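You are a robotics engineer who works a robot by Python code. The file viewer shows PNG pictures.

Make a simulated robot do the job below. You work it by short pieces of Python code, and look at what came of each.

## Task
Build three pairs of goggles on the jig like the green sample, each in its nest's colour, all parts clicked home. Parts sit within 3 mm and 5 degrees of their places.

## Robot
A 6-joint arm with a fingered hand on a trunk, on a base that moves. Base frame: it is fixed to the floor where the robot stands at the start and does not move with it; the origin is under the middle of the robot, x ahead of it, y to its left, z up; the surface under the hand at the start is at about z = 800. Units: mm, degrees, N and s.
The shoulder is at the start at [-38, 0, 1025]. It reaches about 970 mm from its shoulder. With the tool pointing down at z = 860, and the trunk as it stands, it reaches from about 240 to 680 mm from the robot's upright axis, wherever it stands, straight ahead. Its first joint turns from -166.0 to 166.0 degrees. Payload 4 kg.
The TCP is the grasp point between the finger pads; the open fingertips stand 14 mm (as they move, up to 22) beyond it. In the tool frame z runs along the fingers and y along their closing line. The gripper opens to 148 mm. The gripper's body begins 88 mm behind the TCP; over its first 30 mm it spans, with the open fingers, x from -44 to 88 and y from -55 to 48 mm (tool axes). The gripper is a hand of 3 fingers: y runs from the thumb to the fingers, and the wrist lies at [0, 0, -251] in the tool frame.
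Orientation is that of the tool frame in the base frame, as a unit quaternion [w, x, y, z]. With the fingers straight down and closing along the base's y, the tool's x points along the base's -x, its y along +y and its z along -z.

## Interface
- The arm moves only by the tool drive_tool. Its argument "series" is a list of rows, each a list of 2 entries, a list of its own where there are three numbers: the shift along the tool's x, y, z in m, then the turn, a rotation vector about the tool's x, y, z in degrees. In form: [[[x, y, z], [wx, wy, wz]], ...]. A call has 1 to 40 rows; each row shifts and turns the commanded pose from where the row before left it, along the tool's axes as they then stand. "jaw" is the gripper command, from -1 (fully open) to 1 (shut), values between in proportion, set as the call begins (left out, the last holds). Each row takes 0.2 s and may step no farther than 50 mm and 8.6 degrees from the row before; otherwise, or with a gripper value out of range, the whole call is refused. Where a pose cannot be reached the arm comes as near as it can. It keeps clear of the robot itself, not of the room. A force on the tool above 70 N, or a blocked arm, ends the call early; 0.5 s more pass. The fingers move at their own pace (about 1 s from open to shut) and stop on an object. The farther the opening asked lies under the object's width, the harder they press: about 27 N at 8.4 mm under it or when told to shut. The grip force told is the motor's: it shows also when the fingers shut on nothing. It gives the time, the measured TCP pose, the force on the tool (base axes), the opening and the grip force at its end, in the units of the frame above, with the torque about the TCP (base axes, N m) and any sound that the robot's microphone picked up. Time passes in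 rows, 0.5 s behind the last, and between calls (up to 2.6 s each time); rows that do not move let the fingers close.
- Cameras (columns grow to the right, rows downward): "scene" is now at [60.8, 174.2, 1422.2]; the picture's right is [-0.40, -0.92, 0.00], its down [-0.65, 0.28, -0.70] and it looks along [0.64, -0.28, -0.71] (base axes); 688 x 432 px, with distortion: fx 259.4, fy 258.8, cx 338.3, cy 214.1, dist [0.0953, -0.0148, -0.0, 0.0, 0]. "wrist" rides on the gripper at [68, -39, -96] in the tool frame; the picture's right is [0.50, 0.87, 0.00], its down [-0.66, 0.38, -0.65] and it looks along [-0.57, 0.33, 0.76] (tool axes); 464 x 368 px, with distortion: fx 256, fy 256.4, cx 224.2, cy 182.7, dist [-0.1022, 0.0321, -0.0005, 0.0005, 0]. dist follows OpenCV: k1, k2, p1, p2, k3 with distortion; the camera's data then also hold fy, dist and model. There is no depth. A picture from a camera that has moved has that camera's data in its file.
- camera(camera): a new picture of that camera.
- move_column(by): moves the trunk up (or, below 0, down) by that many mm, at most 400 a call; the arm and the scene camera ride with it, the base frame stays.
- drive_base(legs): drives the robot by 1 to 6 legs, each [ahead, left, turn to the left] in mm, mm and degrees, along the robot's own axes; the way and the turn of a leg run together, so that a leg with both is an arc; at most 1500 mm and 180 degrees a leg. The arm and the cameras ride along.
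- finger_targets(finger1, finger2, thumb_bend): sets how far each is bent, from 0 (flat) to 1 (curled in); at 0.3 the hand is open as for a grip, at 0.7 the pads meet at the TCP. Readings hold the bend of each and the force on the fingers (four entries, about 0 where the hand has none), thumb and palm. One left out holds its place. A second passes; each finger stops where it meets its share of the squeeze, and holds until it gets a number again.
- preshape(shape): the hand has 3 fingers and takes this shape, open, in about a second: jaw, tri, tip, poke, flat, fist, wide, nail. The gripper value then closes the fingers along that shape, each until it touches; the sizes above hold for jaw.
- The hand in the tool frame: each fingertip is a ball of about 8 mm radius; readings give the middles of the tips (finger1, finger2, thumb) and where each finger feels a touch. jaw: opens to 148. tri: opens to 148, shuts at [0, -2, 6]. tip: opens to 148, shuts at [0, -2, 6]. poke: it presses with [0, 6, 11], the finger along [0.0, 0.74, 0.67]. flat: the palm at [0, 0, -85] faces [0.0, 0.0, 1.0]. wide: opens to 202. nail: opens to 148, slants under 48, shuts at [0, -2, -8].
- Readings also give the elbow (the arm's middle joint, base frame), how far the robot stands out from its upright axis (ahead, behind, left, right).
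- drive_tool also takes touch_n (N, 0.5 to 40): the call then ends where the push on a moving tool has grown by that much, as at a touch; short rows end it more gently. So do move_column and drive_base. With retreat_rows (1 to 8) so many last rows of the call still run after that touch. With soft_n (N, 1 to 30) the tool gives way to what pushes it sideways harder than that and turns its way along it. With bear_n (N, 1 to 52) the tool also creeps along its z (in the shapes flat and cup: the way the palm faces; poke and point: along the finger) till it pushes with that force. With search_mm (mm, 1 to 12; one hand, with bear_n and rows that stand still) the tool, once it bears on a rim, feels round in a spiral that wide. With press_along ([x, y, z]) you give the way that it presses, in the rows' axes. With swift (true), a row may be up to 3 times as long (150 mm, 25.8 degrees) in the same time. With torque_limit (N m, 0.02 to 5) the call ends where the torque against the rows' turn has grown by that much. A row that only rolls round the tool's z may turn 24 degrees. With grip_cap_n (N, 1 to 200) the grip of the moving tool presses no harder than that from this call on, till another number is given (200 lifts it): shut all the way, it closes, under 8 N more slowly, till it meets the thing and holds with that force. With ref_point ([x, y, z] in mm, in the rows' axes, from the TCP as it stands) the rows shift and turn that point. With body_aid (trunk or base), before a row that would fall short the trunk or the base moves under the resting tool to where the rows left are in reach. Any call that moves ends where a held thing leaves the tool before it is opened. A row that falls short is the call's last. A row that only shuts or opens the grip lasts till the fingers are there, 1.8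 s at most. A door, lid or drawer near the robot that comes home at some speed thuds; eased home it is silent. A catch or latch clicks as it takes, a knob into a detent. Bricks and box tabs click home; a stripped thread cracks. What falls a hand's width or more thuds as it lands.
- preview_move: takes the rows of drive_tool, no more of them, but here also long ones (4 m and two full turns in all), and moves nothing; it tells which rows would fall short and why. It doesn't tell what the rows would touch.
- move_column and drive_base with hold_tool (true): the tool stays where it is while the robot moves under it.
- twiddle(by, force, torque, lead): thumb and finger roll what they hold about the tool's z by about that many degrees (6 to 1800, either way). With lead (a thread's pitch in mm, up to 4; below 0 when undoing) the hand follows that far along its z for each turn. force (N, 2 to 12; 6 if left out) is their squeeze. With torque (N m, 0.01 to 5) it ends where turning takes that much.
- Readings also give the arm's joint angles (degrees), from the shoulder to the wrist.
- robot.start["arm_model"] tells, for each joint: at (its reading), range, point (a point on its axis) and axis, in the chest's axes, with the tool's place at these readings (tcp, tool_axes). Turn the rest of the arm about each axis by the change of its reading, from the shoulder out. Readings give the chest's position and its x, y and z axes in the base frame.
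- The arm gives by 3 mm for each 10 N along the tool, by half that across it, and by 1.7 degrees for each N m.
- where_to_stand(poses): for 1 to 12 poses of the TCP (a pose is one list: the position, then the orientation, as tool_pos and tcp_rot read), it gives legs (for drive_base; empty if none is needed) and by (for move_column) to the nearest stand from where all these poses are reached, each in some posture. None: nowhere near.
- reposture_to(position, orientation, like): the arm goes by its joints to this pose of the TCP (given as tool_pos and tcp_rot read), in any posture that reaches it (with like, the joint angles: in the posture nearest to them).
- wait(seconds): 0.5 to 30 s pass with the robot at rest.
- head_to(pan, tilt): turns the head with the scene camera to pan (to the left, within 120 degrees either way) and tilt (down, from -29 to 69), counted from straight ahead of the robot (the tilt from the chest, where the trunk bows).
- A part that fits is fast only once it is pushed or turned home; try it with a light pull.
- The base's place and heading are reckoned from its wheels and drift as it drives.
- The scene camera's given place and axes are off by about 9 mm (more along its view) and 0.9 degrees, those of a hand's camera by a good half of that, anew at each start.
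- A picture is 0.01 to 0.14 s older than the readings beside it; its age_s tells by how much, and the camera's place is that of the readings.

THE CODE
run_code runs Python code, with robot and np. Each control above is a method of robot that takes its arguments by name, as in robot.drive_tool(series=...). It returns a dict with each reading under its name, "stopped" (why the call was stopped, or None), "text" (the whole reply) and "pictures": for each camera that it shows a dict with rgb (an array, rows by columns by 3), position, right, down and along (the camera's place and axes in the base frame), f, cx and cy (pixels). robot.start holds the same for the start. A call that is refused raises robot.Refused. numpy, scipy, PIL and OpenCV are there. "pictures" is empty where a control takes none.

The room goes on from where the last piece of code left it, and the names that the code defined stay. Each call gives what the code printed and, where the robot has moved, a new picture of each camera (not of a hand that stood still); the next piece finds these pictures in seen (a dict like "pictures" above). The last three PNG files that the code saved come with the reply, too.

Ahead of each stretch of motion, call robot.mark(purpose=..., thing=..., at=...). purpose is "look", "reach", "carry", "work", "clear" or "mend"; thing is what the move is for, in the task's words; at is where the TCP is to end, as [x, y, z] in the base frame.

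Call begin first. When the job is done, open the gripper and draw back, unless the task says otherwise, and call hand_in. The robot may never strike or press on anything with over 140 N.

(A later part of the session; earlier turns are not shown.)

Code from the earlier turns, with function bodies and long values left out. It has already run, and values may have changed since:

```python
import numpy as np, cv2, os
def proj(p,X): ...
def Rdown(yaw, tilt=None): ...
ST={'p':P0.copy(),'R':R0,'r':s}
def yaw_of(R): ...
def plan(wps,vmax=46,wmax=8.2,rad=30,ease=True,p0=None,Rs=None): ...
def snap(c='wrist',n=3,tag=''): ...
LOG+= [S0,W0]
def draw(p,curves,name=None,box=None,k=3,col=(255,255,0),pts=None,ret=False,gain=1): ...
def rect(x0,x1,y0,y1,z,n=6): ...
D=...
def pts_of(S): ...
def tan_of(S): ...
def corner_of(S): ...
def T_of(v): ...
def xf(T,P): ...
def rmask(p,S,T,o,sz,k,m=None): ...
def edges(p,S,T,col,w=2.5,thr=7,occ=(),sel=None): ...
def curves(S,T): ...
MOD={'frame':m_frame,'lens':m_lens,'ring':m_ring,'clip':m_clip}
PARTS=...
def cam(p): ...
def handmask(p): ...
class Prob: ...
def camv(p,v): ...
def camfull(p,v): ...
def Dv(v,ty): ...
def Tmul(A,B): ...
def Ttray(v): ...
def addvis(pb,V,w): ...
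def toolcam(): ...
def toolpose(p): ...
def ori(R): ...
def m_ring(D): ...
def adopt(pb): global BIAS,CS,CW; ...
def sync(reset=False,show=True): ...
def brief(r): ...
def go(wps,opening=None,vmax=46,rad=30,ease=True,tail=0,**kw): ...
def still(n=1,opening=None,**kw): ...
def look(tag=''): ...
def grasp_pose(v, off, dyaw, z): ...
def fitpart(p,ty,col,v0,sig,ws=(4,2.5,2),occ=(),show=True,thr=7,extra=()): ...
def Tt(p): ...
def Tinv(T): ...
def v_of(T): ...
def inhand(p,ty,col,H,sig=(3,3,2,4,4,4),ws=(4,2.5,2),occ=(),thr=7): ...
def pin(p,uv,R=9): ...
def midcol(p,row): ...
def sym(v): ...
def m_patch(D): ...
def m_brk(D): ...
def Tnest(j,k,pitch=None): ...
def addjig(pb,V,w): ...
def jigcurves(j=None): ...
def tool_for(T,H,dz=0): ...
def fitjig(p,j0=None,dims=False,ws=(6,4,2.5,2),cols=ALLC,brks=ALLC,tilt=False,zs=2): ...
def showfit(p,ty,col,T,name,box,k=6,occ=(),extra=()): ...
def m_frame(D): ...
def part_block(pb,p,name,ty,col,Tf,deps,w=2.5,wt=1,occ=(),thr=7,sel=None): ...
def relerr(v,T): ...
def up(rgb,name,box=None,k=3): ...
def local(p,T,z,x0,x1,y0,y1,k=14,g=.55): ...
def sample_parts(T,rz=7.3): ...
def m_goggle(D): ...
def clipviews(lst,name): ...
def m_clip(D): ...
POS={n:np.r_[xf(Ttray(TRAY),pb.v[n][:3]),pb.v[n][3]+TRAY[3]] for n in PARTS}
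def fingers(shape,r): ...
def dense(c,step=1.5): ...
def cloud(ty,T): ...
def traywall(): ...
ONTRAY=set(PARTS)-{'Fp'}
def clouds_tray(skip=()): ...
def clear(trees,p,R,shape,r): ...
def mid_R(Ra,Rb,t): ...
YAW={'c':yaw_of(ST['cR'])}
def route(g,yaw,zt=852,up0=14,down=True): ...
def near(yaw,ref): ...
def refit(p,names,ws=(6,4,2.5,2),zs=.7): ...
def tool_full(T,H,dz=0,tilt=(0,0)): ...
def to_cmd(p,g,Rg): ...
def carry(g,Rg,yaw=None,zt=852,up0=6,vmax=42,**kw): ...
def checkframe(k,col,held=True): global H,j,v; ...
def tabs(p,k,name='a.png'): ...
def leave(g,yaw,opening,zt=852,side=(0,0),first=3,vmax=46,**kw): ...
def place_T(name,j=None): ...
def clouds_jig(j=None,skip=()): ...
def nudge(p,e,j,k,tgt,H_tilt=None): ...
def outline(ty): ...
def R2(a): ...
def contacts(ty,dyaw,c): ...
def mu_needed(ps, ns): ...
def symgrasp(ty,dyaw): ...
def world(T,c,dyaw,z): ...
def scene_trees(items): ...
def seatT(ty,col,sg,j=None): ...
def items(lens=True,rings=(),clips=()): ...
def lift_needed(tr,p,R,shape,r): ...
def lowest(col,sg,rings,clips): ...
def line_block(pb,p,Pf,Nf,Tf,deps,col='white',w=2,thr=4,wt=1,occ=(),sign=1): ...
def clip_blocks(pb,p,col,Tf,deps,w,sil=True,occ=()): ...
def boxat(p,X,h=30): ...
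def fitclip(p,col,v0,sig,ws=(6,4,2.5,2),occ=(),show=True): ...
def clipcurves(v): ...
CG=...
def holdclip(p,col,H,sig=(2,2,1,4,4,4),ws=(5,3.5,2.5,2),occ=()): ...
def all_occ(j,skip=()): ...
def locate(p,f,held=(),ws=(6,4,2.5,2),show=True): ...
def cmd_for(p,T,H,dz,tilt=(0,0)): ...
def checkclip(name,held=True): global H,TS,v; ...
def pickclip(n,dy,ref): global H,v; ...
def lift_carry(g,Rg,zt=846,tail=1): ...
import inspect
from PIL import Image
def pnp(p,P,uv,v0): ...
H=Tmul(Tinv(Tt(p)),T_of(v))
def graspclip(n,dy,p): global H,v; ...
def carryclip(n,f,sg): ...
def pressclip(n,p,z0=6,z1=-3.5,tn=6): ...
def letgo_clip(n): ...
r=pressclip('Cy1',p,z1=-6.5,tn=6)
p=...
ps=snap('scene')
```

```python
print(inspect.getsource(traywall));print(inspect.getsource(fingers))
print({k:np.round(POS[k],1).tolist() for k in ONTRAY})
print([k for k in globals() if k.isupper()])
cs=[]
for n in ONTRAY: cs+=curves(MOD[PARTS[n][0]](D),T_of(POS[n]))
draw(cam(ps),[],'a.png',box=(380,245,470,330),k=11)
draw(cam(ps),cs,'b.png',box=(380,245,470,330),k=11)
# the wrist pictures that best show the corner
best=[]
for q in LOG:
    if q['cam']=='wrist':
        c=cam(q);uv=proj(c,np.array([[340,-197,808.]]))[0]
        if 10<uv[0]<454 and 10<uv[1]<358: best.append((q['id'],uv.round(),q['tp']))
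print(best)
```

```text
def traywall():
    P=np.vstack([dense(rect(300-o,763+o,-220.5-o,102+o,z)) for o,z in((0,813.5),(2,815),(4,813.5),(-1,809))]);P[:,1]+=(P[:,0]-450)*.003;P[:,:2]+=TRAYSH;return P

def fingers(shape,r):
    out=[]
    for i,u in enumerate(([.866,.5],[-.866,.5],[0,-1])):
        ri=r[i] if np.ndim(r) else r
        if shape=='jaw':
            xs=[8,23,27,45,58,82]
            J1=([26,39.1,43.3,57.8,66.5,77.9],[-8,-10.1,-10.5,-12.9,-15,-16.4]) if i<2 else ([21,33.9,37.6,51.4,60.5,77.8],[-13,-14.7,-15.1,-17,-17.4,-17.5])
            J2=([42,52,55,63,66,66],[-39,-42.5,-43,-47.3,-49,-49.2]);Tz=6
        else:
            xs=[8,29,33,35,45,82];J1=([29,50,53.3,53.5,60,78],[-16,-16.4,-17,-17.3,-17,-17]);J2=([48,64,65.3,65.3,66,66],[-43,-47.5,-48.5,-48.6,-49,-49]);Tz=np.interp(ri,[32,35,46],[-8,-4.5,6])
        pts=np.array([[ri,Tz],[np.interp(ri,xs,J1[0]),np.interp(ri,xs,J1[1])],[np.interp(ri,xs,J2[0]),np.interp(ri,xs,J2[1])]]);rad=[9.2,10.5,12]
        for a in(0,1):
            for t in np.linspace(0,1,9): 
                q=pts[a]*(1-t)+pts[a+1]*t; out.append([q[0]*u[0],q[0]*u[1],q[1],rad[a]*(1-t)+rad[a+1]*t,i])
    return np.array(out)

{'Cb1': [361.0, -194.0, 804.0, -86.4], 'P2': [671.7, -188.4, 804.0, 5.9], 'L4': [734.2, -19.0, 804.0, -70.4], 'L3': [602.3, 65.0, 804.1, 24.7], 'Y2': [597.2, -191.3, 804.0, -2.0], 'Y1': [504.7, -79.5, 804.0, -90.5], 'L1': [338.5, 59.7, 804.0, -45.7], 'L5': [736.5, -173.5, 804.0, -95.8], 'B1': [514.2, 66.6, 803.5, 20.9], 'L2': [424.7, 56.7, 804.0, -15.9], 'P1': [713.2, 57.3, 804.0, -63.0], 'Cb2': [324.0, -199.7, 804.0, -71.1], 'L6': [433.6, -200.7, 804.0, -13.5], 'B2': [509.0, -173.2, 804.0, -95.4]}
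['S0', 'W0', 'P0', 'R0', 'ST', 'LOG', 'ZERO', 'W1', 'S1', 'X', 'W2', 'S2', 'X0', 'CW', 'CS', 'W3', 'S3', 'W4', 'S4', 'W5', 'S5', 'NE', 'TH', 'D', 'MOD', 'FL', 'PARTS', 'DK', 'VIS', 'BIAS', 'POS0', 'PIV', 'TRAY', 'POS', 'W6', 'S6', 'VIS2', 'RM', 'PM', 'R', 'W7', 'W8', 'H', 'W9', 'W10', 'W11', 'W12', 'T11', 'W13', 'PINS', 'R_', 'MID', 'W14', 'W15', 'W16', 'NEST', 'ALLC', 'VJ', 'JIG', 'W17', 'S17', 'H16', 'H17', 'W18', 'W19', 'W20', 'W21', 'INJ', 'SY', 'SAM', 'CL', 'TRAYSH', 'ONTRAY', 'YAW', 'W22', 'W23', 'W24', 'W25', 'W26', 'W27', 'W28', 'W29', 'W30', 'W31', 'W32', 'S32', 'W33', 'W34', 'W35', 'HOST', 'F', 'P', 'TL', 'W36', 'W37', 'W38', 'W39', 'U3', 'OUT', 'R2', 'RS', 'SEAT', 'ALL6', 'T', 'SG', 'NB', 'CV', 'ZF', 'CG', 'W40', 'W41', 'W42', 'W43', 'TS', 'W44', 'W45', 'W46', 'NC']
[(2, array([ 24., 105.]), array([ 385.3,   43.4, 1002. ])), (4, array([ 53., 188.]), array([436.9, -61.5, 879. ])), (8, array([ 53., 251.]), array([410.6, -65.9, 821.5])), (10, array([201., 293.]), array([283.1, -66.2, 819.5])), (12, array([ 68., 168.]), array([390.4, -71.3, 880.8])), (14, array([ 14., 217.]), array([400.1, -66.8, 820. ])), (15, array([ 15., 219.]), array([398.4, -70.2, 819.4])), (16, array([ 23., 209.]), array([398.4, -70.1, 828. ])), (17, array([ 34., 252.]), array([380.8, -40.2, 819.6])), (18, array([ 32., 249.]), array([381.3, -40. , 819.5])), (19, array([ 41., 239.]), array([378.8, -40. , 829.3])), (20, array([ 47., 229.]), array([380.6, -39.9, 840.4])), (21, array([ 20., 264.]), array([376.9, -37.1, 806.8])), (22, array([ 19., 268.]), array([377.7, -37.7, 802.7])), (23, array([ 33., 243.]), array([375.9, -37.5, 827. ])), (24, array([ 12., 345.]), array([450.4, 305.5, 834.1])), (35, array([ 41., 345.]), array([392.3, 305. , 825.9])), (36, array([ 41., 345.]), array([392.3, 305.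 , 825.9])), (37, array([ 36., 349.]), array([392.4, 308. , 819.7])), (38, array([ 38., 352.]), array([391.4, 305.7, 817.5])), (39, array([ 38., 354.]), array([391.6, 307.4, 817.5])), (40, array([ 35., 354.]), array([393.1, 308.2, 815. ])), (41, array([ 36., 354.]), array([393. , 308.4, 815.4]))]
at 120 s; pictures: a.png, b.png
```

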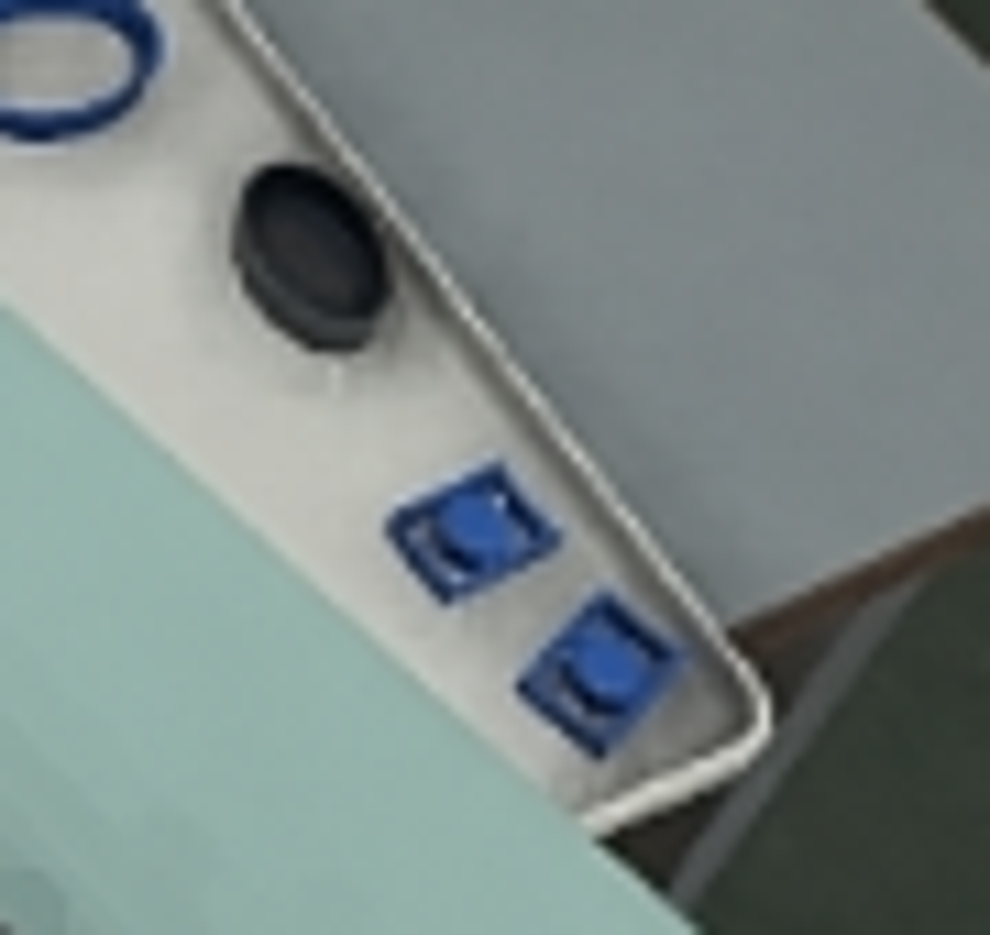

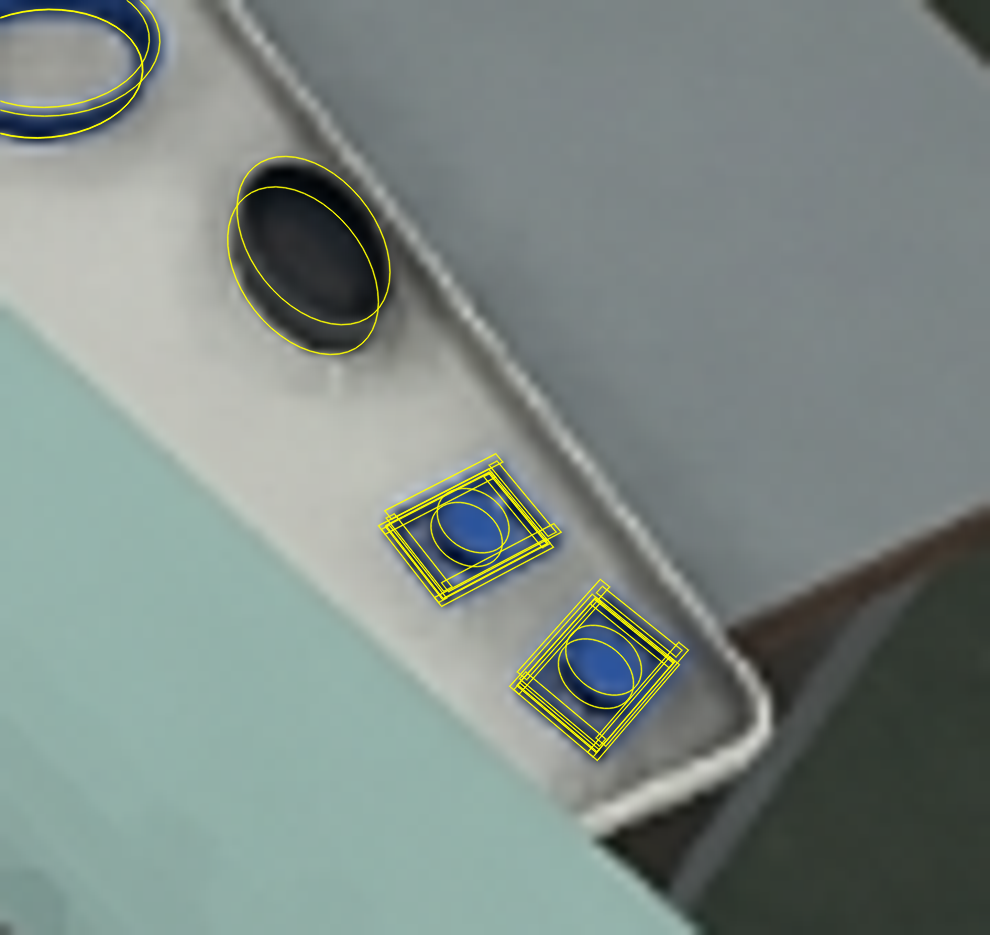

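```python
def twin(a,b,r=22):
    d=a[:2]-b[:2];ang=np.degrees(np.arctan2(d[1],d[0]));n=np.array([-d[1],d[0]])/np.linalg.norm(d)
    return np.r_[(a[:2]+b[:2])/2+n*r/2,811.5],Rdown(ang+90-150)
g,Rg=twin(POS['Cb1'],POS['Cb2']);print(g,yaw_of(Rg),clear(clouds_tray(['Cb1','Cb2']),g,Rg,'nail',22.5))
w=route(g+[0,0,20],near(yaw_of(Rg),-55),850,16)
print(robot.preview_move(series=plan(w+[(g,Rg)],p0=ST['c'],Rs=ST['cR']))['text'][:600])
```

```text
[ 340.86090317 -185.98201631  811.5       ] -51.29766286198729 [(5.1, 'wall', 2), (20.2, 'L6', 1), (91.5, 'B2', 1)]
every row is in reach
fingertips at the last pose, as now bent (base frame): [[338.0, -163.0, 821.0], [367.0, -197.0, 822.0], [323.0, -203.0, 822.0]]
at 120 s; pictures: scene, wrist
```

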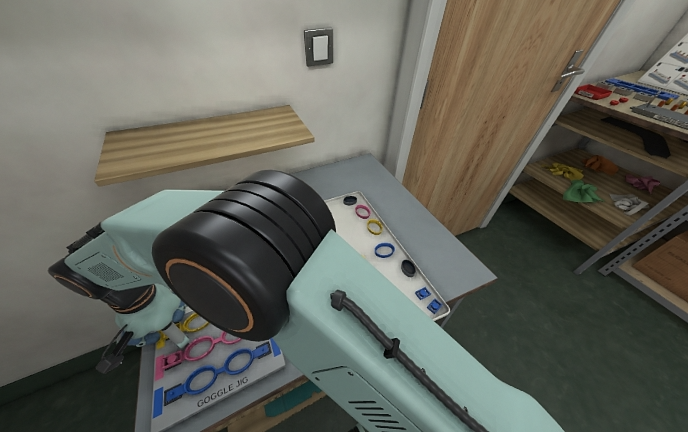

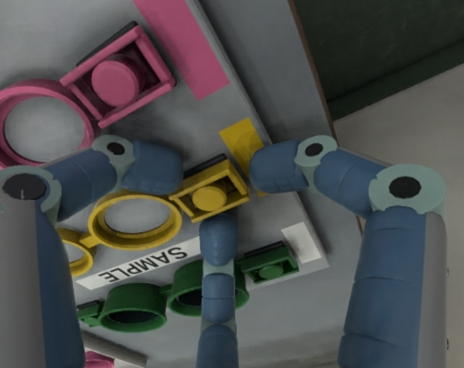

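```python
robot.mark(purpose='reach',thing='blue clips',at=list(g))
r=leave(g+[0,0,24],near(yaw_of(Rg),-55),34,zt=850)
p=look()
for n in('Cb1','Cb2'): POS[n]=fitclip(p,'blue',POS[n],[4,4,.7,4],ws=(8,5,3,2))
draw(cam(p),clipcurves(POS['Cb1'])+clipcurves(POS['Cb2']),'b.png',box=(100,60,320,260),k=5,col=(0,255,0),gain=1.3)
```

```text
t 123.6 F [0.2, 0.0, 0.4] T [-0.04, -0.01, 0.02] open 35.2 grip 0.0 ff [0.0, 0.0, 0.1] stop None 
   at [ 342.3 -187.3  836.2] [-51.33  -0.03  -0.04] off cmd [ 1.4 -1.3  0.7] [-0.03 -0.03 -0.04]
   clip [ 361.56 -193.19  803.19  -86.82] sd [0.32 0.16 0.41 0.54] rms 0.29 n 69
   clip [ 324.77 -199.29  802.38  -71.94] sd [0.27 0.2  0.51 0.6 ] rms 1.06 n 54
at 124 s; pictures: scene, wrist, b.png
```

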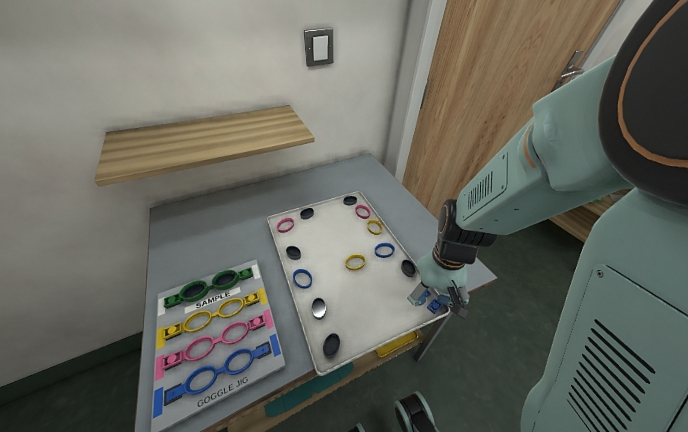

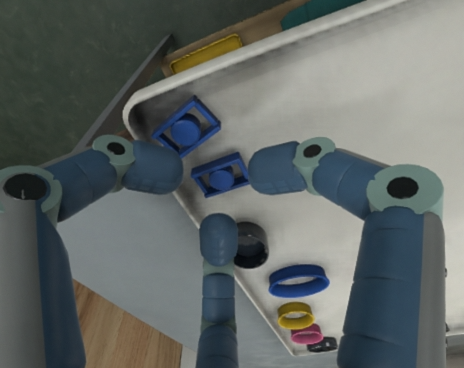

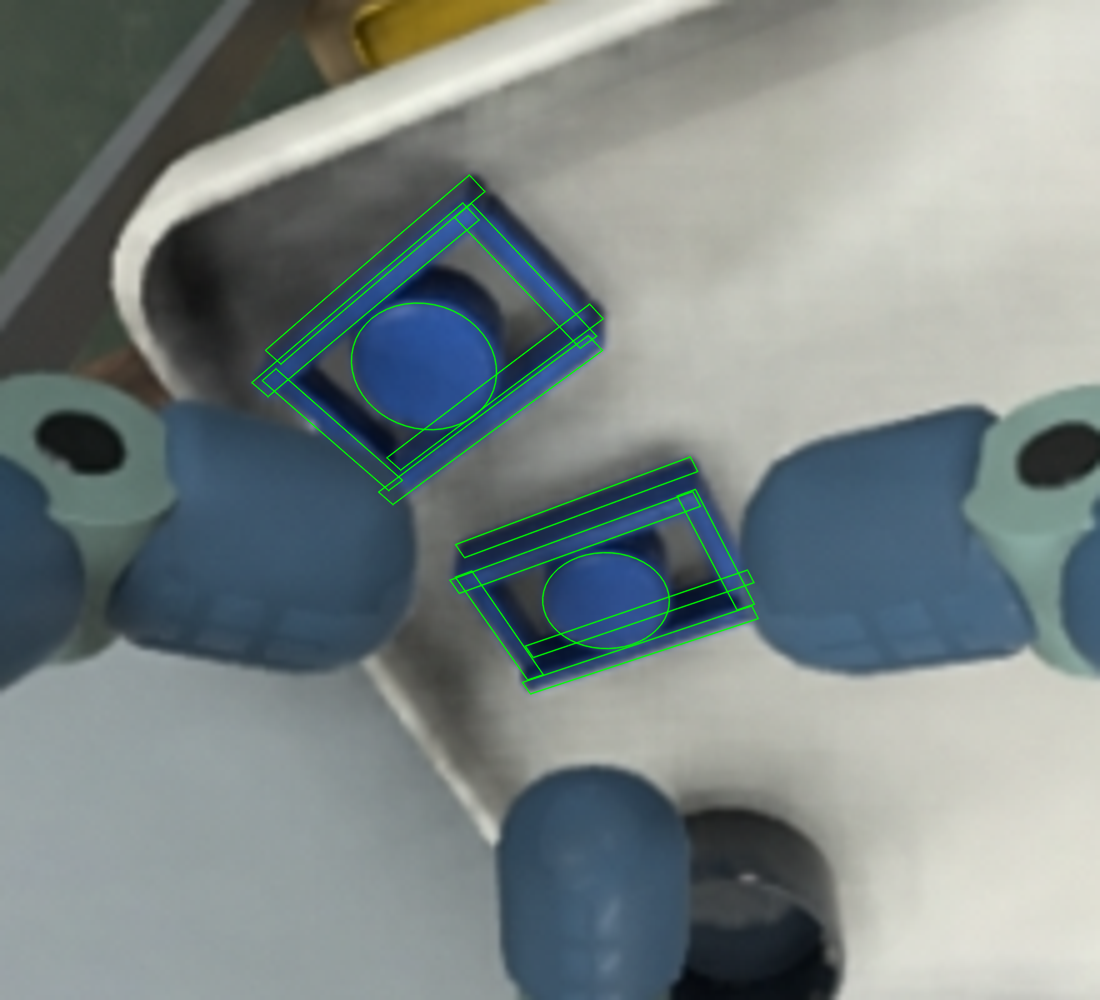

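```python
g,Rg=twin(POS['Cb1'],POS['Cb2']);g[2]=810.3;g,Rg=to_cmd(p,g,Rg)
r=go([(g+[0,0,12],Rg),(g+[0,0,2],Rg),(g+[0,0,-1.5],Rg)],opening=29,vmax=8,rad=3)
p=look();print(r['fingertips'])
draw(cam(p),clipcurves(POS['Cb1'])+clipcurves(POS['Cb2']),'b.png',box=(100,90,320,290),k=5,col=(0,255,0),gain=1.3)
```

```text
t 125.1 F [-0.8, 0.3, 5.2] T [-0.04, 0.02, -0.02] open 28.2 grip 0.0 ff [0.1, 2.6, 3.5] stop None {'touch': [None, [-15.3, 9.8, -1.0], [-0.3, -21.4, -1.1]]}
   at [ 343.  -186.8  811.2] [-50.3   -0.05  -0.3 ] off cmd [ 3.1 -2.7  3.1] [ 0.25 -0.05 -0.3 ]
[[19.5, 10.7, -7.5], [-18.4, 10.0, -9.3], [0.2, -22.4, -9.3]]
at 125 s; pictures: scene, wrist, b.png
```

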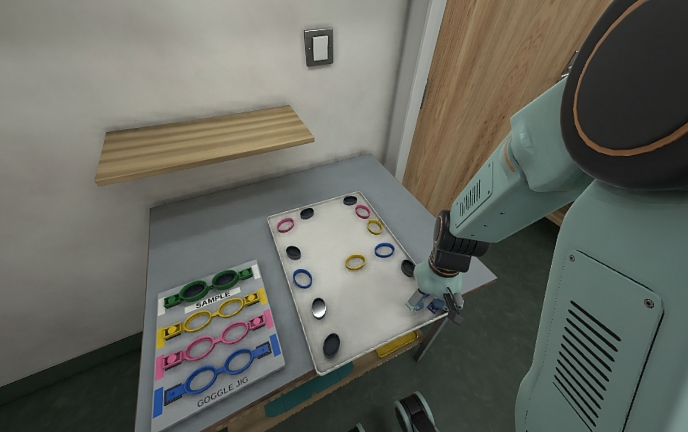

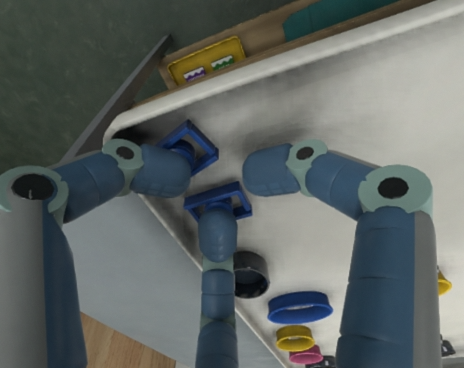

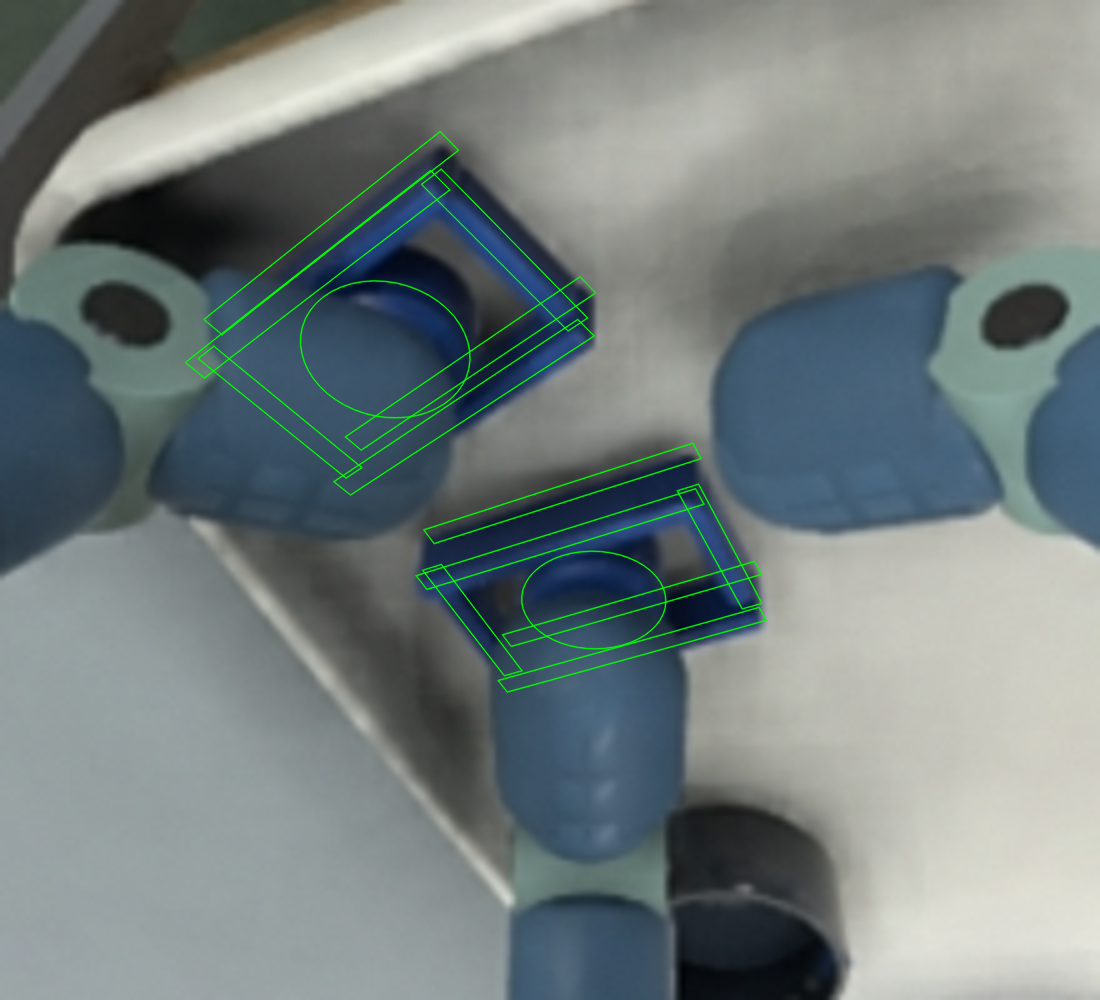

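```python
robot.mark(purpose='work',thing='blue clips',at=[370,-145,811])
pa=p;ca=ST['c'].copy()
r=go([(ST['c']+[2,3,.9],ST['cR']),(ST['c']+[10,16,.9],ST['cR'])],vmax=6,rad=1,ease=False)
p=look();dq=p['q']-pa['q'];print(dq)
cs=[]
for n in('Cb1','Cb2'): cs+=clipcurves(POS[n]+[dq[0],dq[1],.8,0])
cs+=[(c,(255,255,0)) for c in curves(MOD['lens'](D),T_of(POS['L6']))+[dense(rect(300,763,-220.5,102,813.5))]]
draw(cam(p),cs,'b.png',box=(60,50,340,320),k=4,col=(0,255,0),gain=1.3)
```

```text
t 126.2 F [-0.7, -1.3, 5.6] T [-0.03, -0.04, -0.01] open 28.9 grip 0.1 ff [0.0, 2.7, 4.0] stop None {'touch': [None, [-14.6, 11.5, -0.1], [0.7, -20.5, 0.3]]}
   at [ 351.6 -169.9  812.8] [-50.11   0.02  -0.35] off cmd [ 1.6 -1.9  3.8] [ 0.44  0.02 -0.35]
[ 8.5165638  16.87003362  1.61715759]
at 126 s; pictures: scene, wrist, b.png
```

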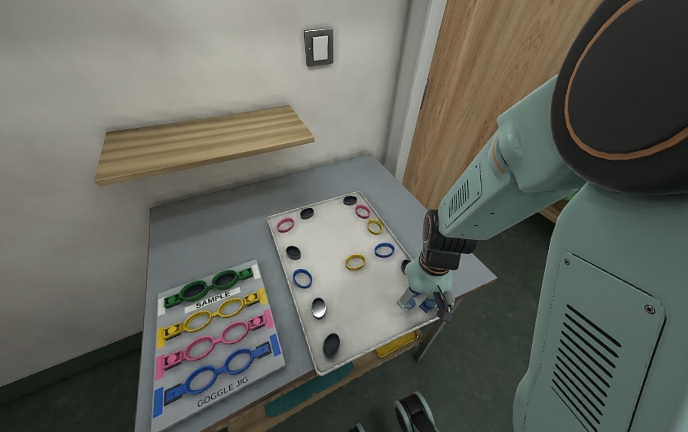

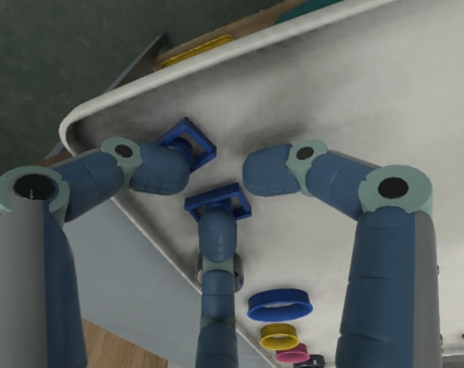

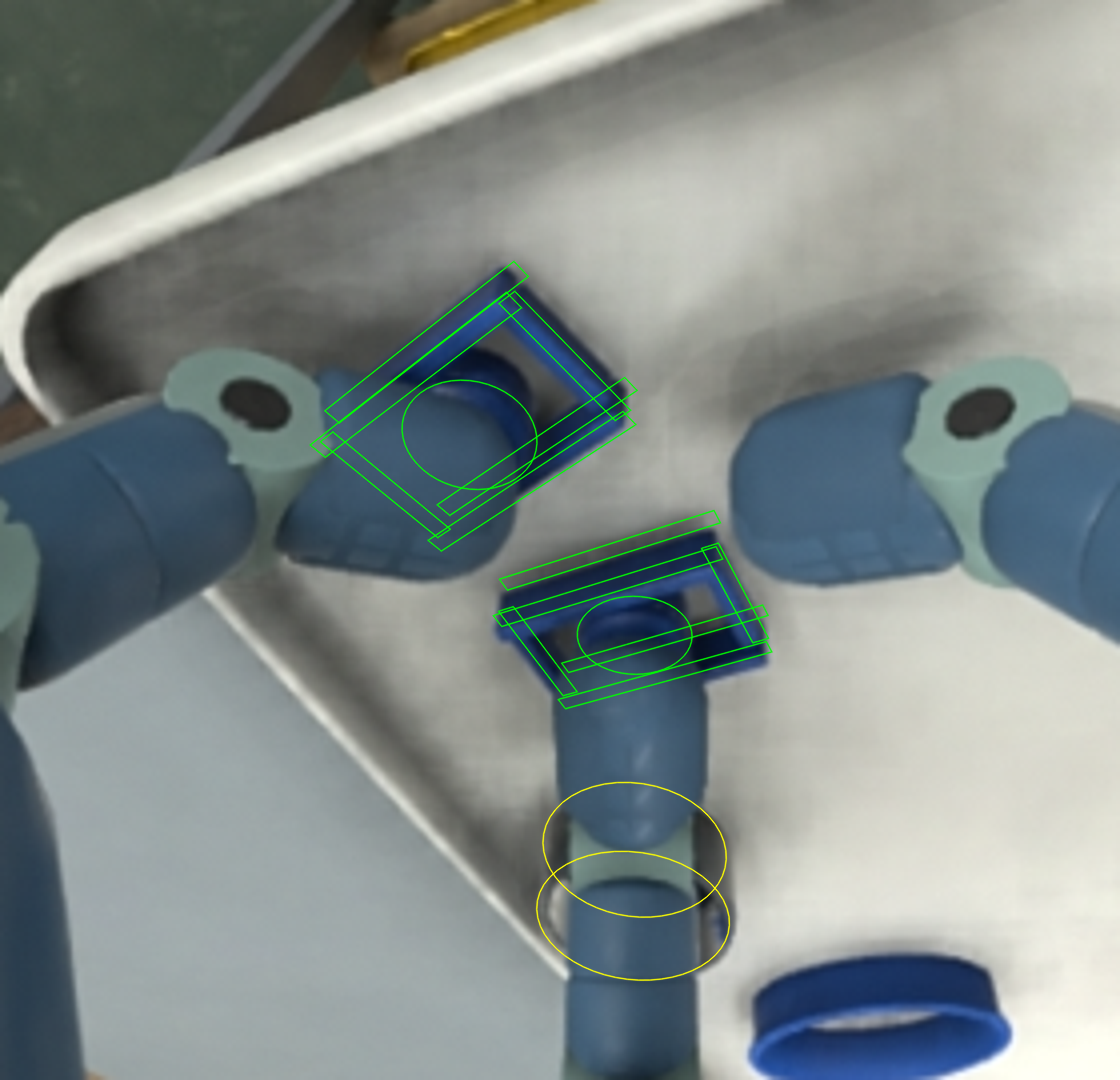

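```python
c0=ST['c'].copy()
r=go([(c0+[3,5,.7],ST['cR']),(c0+[15,25,.9],ST['cR'])],opening=45,vmax=9,rad=1,ease=False)
p=look();print(r['fingertips'])
Tq=Tt(p);tips=xf(Tq,np.array(r['fingertips']));print(tips)
for n,i in(('Cb1',1),('Cb2',2)): POS[n]=np.r_[tips[i,:2],804,POS[n][3]]
draw(cam(p),clipcurves(POS['Cb1'])+clipcurves(POS['Cb2']),'b.png',box=(60,50,340,320),k=4,col=(0,255,0),gain=1.3)
```

```text
t 127.6 F [0.0, -0.8, 1.8] T [0.0, -0.05, -0.02] open 48.1 grip 0.0 ff [0.1, 1.9, 0.0] stop None {'touch': [None, [-25.7, 16.3, 0.2], None]}
   at [ 366.6 -144.5  812.1] [-50.21   0.1   -0.23] off cmd [ 1.7 -1.4  2.2] [ 0.34  0.1  -0.23]
[[25.9, 14.4, -7.7], [-29.2, 16.9, -8.2], [-0.3, -31.3, -7.7]]
[[ 361.12042762 -115.32148736  819.71266616]
 [ 398.30052371 -156.0599652   820.43853008]
 [ 342.76899161 -164.69889631  819.87478221]]
at 128 s; pictures: scene, wrist, b.png
```

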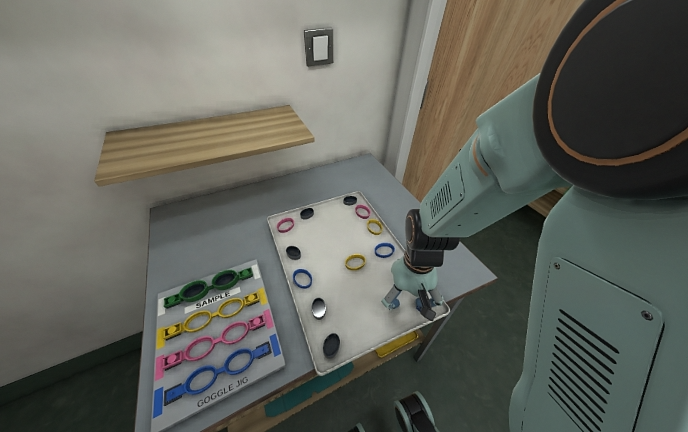

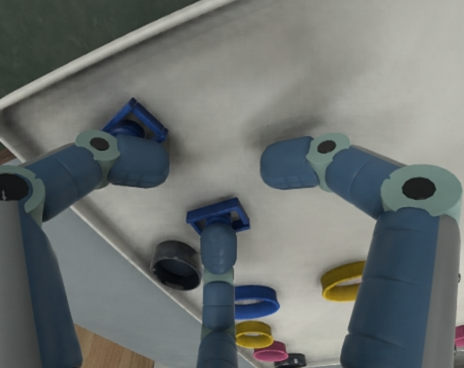

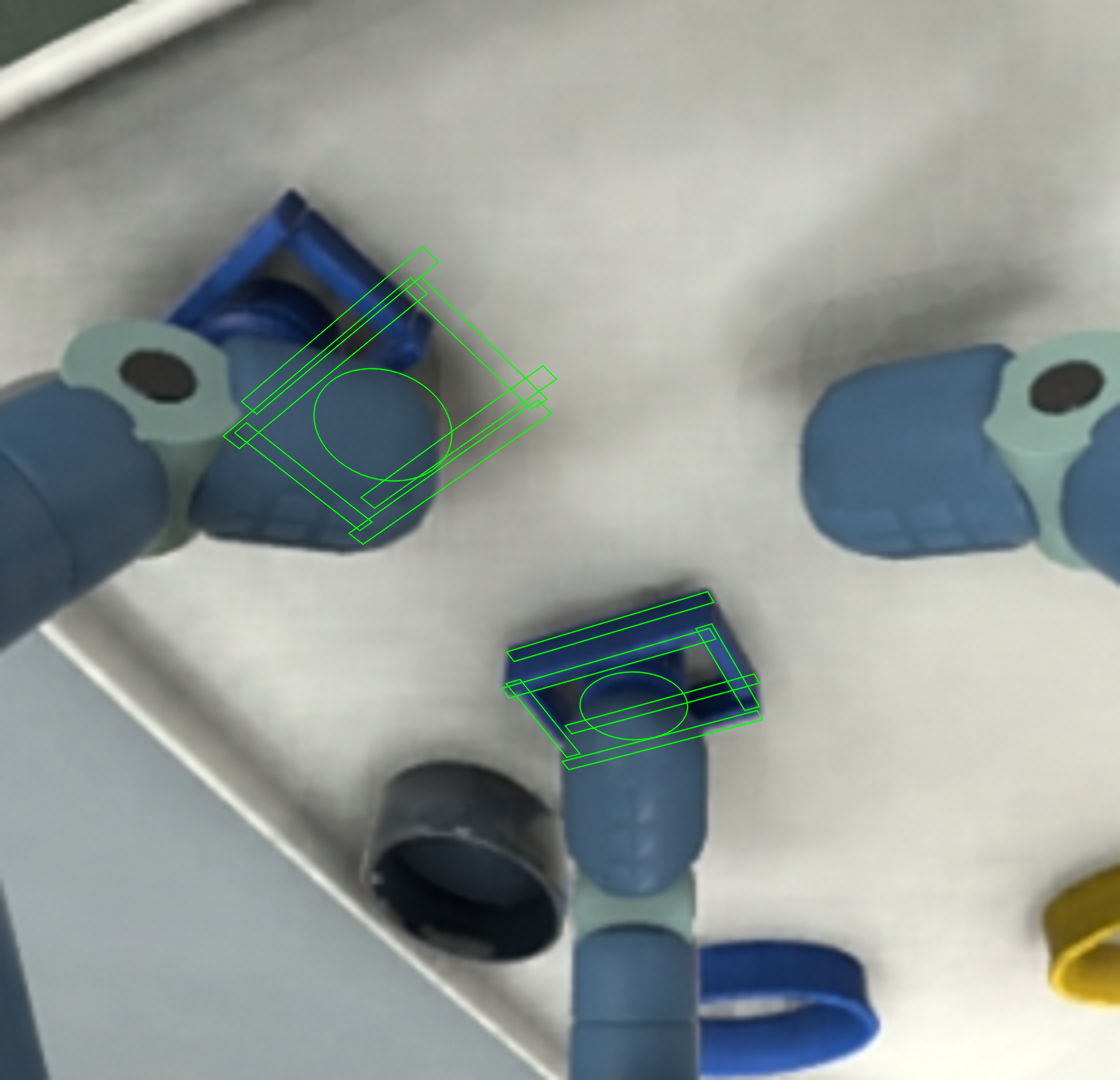

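```python
POS['Cb2']=np.array([331,-174,804,-66.])
g,Rg=world(T_of(POS['Cb1']),CG[30],30,824);print(clear(clouds_tray(['Cb1']),g-[0,0,20],Rg,'nail',26.5))
robot.mark(purpose='reach',thing='blue clip',at=[g[0],g[1],804])
c0=ST['c'].copy();YAW['c']=yaw_of(Rg)
r=go([(c0+[0,0,9],ST['cR']),(g,Rg)],vmax=14,rad=6)
p=look()
for n in('Cb1','Cb2'): POS[n]=fitclip(p,'blue',POS[n],[4,4,.7,5],ws=(10,6,3,2))
v=POS['Cb1'].copy()
draw(cam(p),clipcurves(POS['Cb1'])+clipcurves(POS['Cb2']),'b.png',box=(100,30,320,260),k=4,col=(0,255,0),gain=1.3)
for n,d in[('Cb1',30),('Cb2',90),('Cb2',30),('Cb2',-30),('Cb2',-90)]:
    g,Rg=world(T_of(POS[n]),CG[d],d,804);print(n,d,yaw_of(Rg),clear(clouds_tray([n]+(['Cb1'] if n=='Cb2' else [])),g,Rg,'nail',26.5),np.hypot(g[0]-90,g[1]+49))
```

```text
[(-0.1, 'L6', 1), (4.9, 'Cb2', 2), (30.9, 'wall', 2)]
t 129.0 F [-0.5, -0.6, 0.9] T [0.01, 0.01, 0.0] open 46.4 grip 0.0 ff [0.0, 0.0, 0.0] stop None 
   at [ 401.5 -155.   824.9] [-56.61  -0.07  -0.17] off cmd [ 3.3 -1.4  0.9] [ 0.21 -0.07 -0.17]
   clip [ 398.48 -156.08  803.14  -87.2 ] sd [0.2  0.14 0.32 0.4 ] rms 0.33 n 76
   clip [ 333.68 -177.48  800.86  -71.37] sd [0.04 0.19 0.28 0.27] rms 0.70 n 78
Cb1 30 -57.20402972276624 [(-0.4, 'L6', 1), (7.1, 'Cb2', 2), (31.2, 'wall', 2)] 325.6075750146665
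Cb2 90 18.632282138609213 [(-8.5, 'wall', 0), (54.9, 'L6', 2), (109.6, 'Y1', 1)] 277.29079292160054
Cb2 30 -41.367717861390794 [(-4.1, 'wall', 2), (20.1, 'L6', 1), (87.7, 'B2', 1)] 273.66808507019607
Cb2 -30 -101.3677178613908 [(-8.5, 'wall', 2), (54.9, 'L6', 1), (109.6, 'Y1', 0)] 277.29079292160054
Cb2 -90 -161.3677178613908 [(-4.1, 'wall', 1), (20.1, 'L6', 0), (87.7, 'B2', 0)] 273.66808507019607
at 129 s; pictures: scene, wrist, b.png
```

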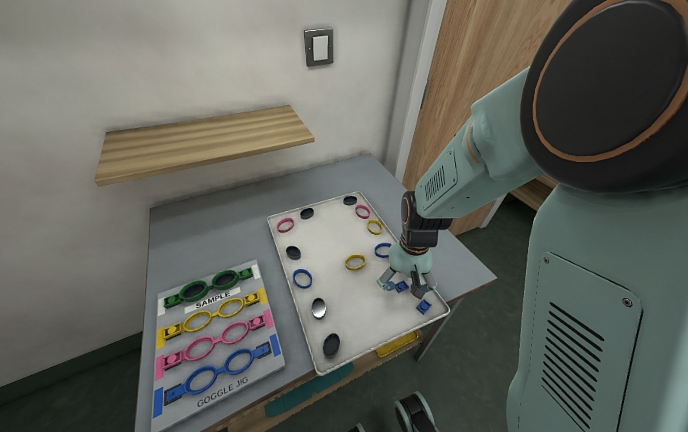

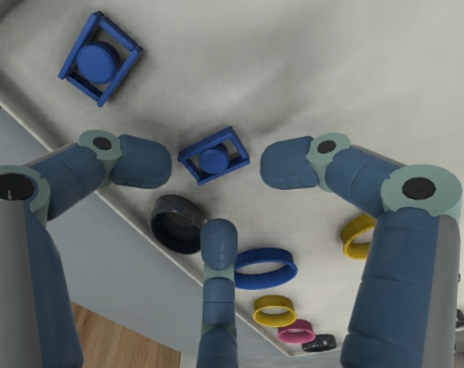

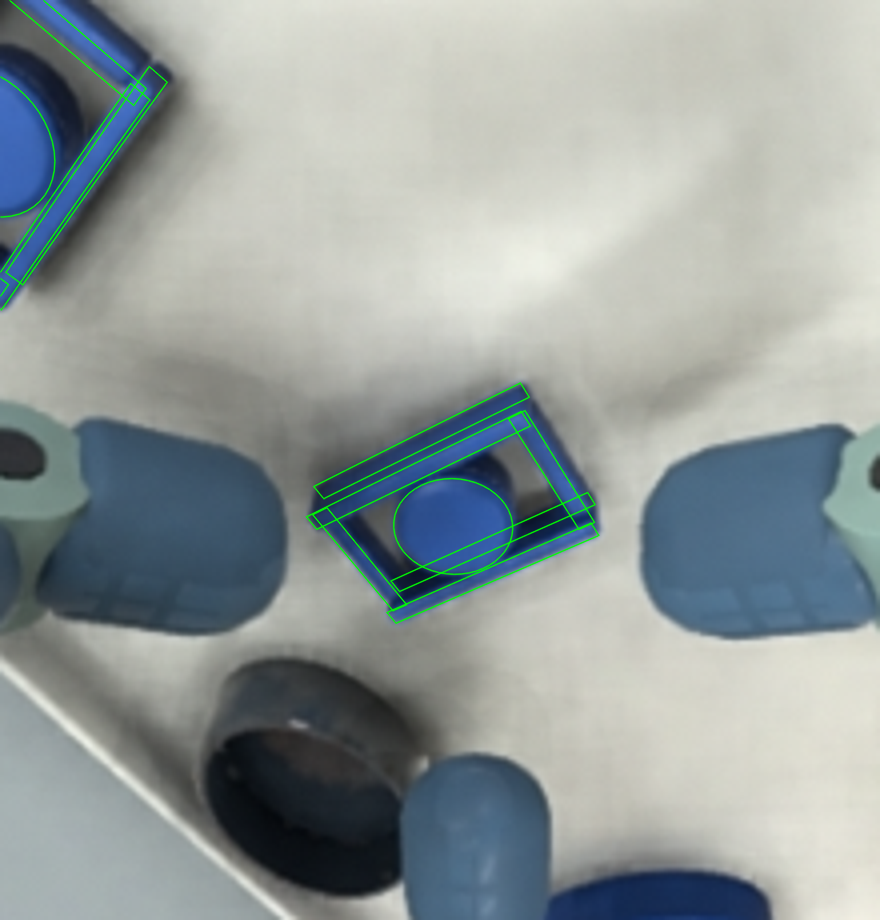

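```python
def graspclip(n,dy,p,opening=None,off=(0,0)):
    global H,v
    col=PARTS[n][1];g,Rg=to_cmd(p,*world(T_of(v),CG[dy]+off,dy,v[2]-0.))
    r=go([(g+[0,0,9],Rg),(g,Rg)],vmax=9,rad=4,opening=opening)
    p=look();v=fitclip(p,col,v,[3,3,.7,3]);H=Tmul(Tinv(Tt(p)),T_of(v));print(H[0])
    r=still(2,opening=0,grip_cap_n=5,bear_n=4);ST['c']=ST['c']-[0,0,2.]
    p=look();H,v=holdclip(p,col,Tmul(Tinv(Tt(p)),T_of(v)),(3,3,.7,5,.5,.5),ws=(8,5,3,2))
    draw(cam(p),clipcurves(v),'c.png',(150,130,290,250),6,(0,255,0),gain=1.3)
    return r['finger_force']>1.5 and 18<r['opening']<30 and H[0][2]<.5
g,Rg=world(T_of(v),CG[30]+[-1,0],30,804);print(clear(clouds_tray(['Cb1']),g,Rg,'nail',24.5))
ok=graspclip('Cb1',30,p,opening=33,off=(-1,0));print(ok)
if ok: p,e=carryclip('Cb1','Fb',-1)
```

```text
[(1.0, 'L6', 1), (8.7, 'Cb2', 2), (33.0, 'wall', 2)]
t 130.1 F [0.3, -0.7, -0.1] T [-0.01, -0.01, 0.02] open 31.1 grip 0.0 ff [0.0, 0.1, 0.0] stop None 
   at [ 396.1 -152.2  802.6] [-57.    -0.11  -0.21] off cmd [ 1.1 -1.1  0.4] [ 0.41 -0.11 -0.21]
   clip [ 395.64 -155.61  803.33  -87.32] sd [0.25 0.19 0.32 0.63] rms 0.30 n 59
[-2.5914188  -2.20249532 -0.71355083]
t 131.7 F [0.0, -0.2, 5.1] T [-0.04, -0.04, -0.02] open 24.0 grip 5.5 ff [3.3, 6.3, 5.1] stop None {'mean force': [-0.02, -0.25, 4.37], 'touch': [[10.9, 6.4, -6.2], [-14.8, 5.2, -3.0], [-3.4, -14.2, -2.5]]}
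   at [ 396.4 -152.1  802.4] [-57.07  -0.08  -0.23] off cmd [0. 0. 0.] [0. 0. 0.]
   clip [ 396.97 -155.81  803.49  -85.74   -0.01   -0.12] sd [0.34 0.23 0.38 0.7  0.44 0.38] rms 0.24 n 52
   in hand [-3.48 -1.54 -1.04] angles [-28.67   0.09   0.1 ]
True
t 135.5 F [0.8, -0.6, 0.6] T [-0.02, 0.02, 0.01] open 23.4 grip 3.4 ff [1.1, 4.0, 4.0] stop None {'touch': [[10.0, 5.7, -6.5], [-15.5, 3.3, -4.0], [-4.7, -15.4, -3.1]]}
   at [386.6 357.7 825.3] [-60.23  -0.15  -0.02] off cmd [ 1.4 -0.2  0.8] [ 0.07 -0.06  0.08]
   jig [445.56 274.71 812.61 -88.67  -0.06   0.  ] Fb in nest [-0.18  0.23 -0.07] rms 0.21 n 578
   clip [386.65 353.49 826.45 -90.02  -0.63  -1.24] sd [0.33 0.22 0.33 1.14 0.81 0.61] rms 0.51 n 41
   in hand [-3.67 -2.05 -1.11] angles [-29.79  -0.49  -1.22]
   part in its place: along 0.85 across 2.36 up 9.38 yaw -1.27 tilt -0.6 -1.2
at 136 s; pictures: scene, wrist, c.png, a.png
```

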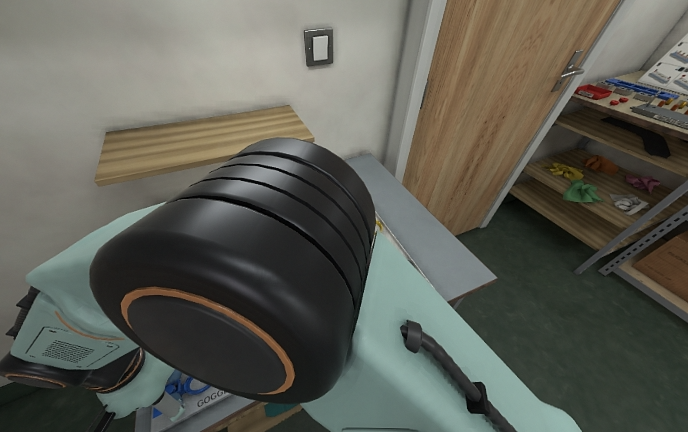

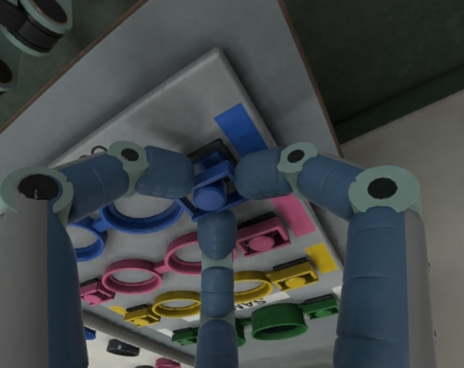

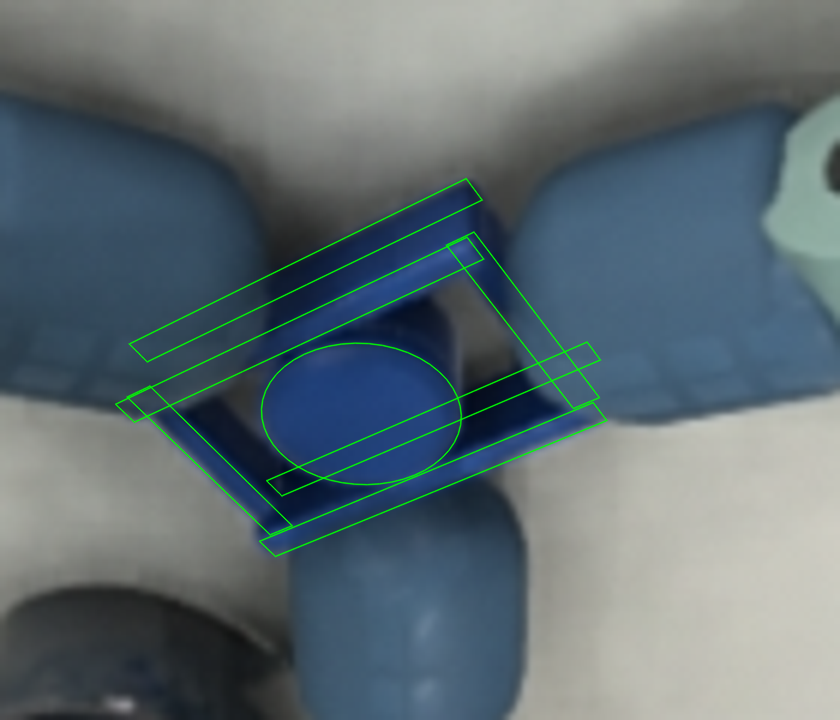

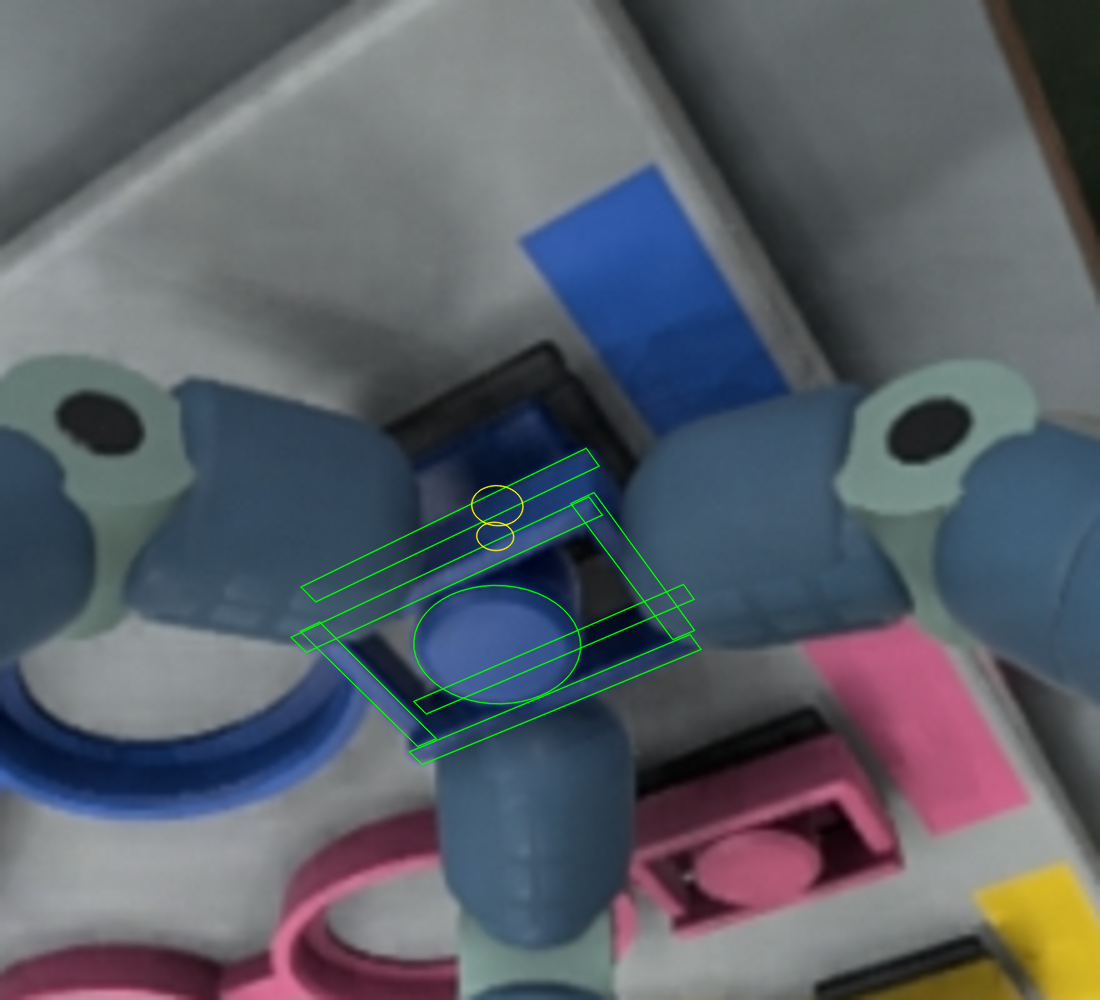

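```python
v[4:]*=.3;H=Tmul(Tinv(Tt(p)),T_of(v))
r=pressclip('Cb1',p,z0=6.5,z1=-6.5,tn=6)
if r.get('heard')=='snap': p,e=letgo_clip('Cb1')
else: p,e=checkclip('Cb1')
```

```text
t 137.7 F [0.6, -0.2, 2.7] T [0.02, 0.02, 0.05] open 23.3 grip 5.1 ff [2.1, 4.2, 4.0] stop stopped in row 7: the force on the tool changed by as much as was asked; the commanded pose now lies on the row's line, as far along as the tool got {'touch': [[9.8, 4.9, -8.1], [-13.8, 4.3, -9.3], [-3.6, -14.1, -9.7]], 'heard': 'snap'}
   at [385.6 359.4 813.5] [-59.36   0.07   0.37] off cmd [0. 0. 0.] [0. 0. 0.]
HEARD snap
t 139.0 F [-1.2, -0.4, 0.6] T [0.0, -0.01, 0.02] open 32.9 grip 0.0 ff [0.0, 0.1, 0.0] stop None {'mean force': [0.07, 0.06, 1.23]}
   at [385.3 359.3 813.2] [-59.37   0.07   0.35] off cmd [-0.2 -0.  -0.4] [-0.01  0.   -0.02]
   jig [446.81 275.37 812.24 -88.91   0.02   0.07] Fb in nest [ 0.03 -0.26 -0.01] rms 0.24 n 577
   clip [385.06 355.   816.92 -89.93  -1.26  -0.47] sd [0.52 0.35 0.57 1.05 0.77 0.61] rms 0.32 n 58
   part in its place: along -0.03 across -0.20 up 0.21 yaw -1.00 tilt -1.3 -0.5
at 139 s; pictures: scene, wrist, a.png
```

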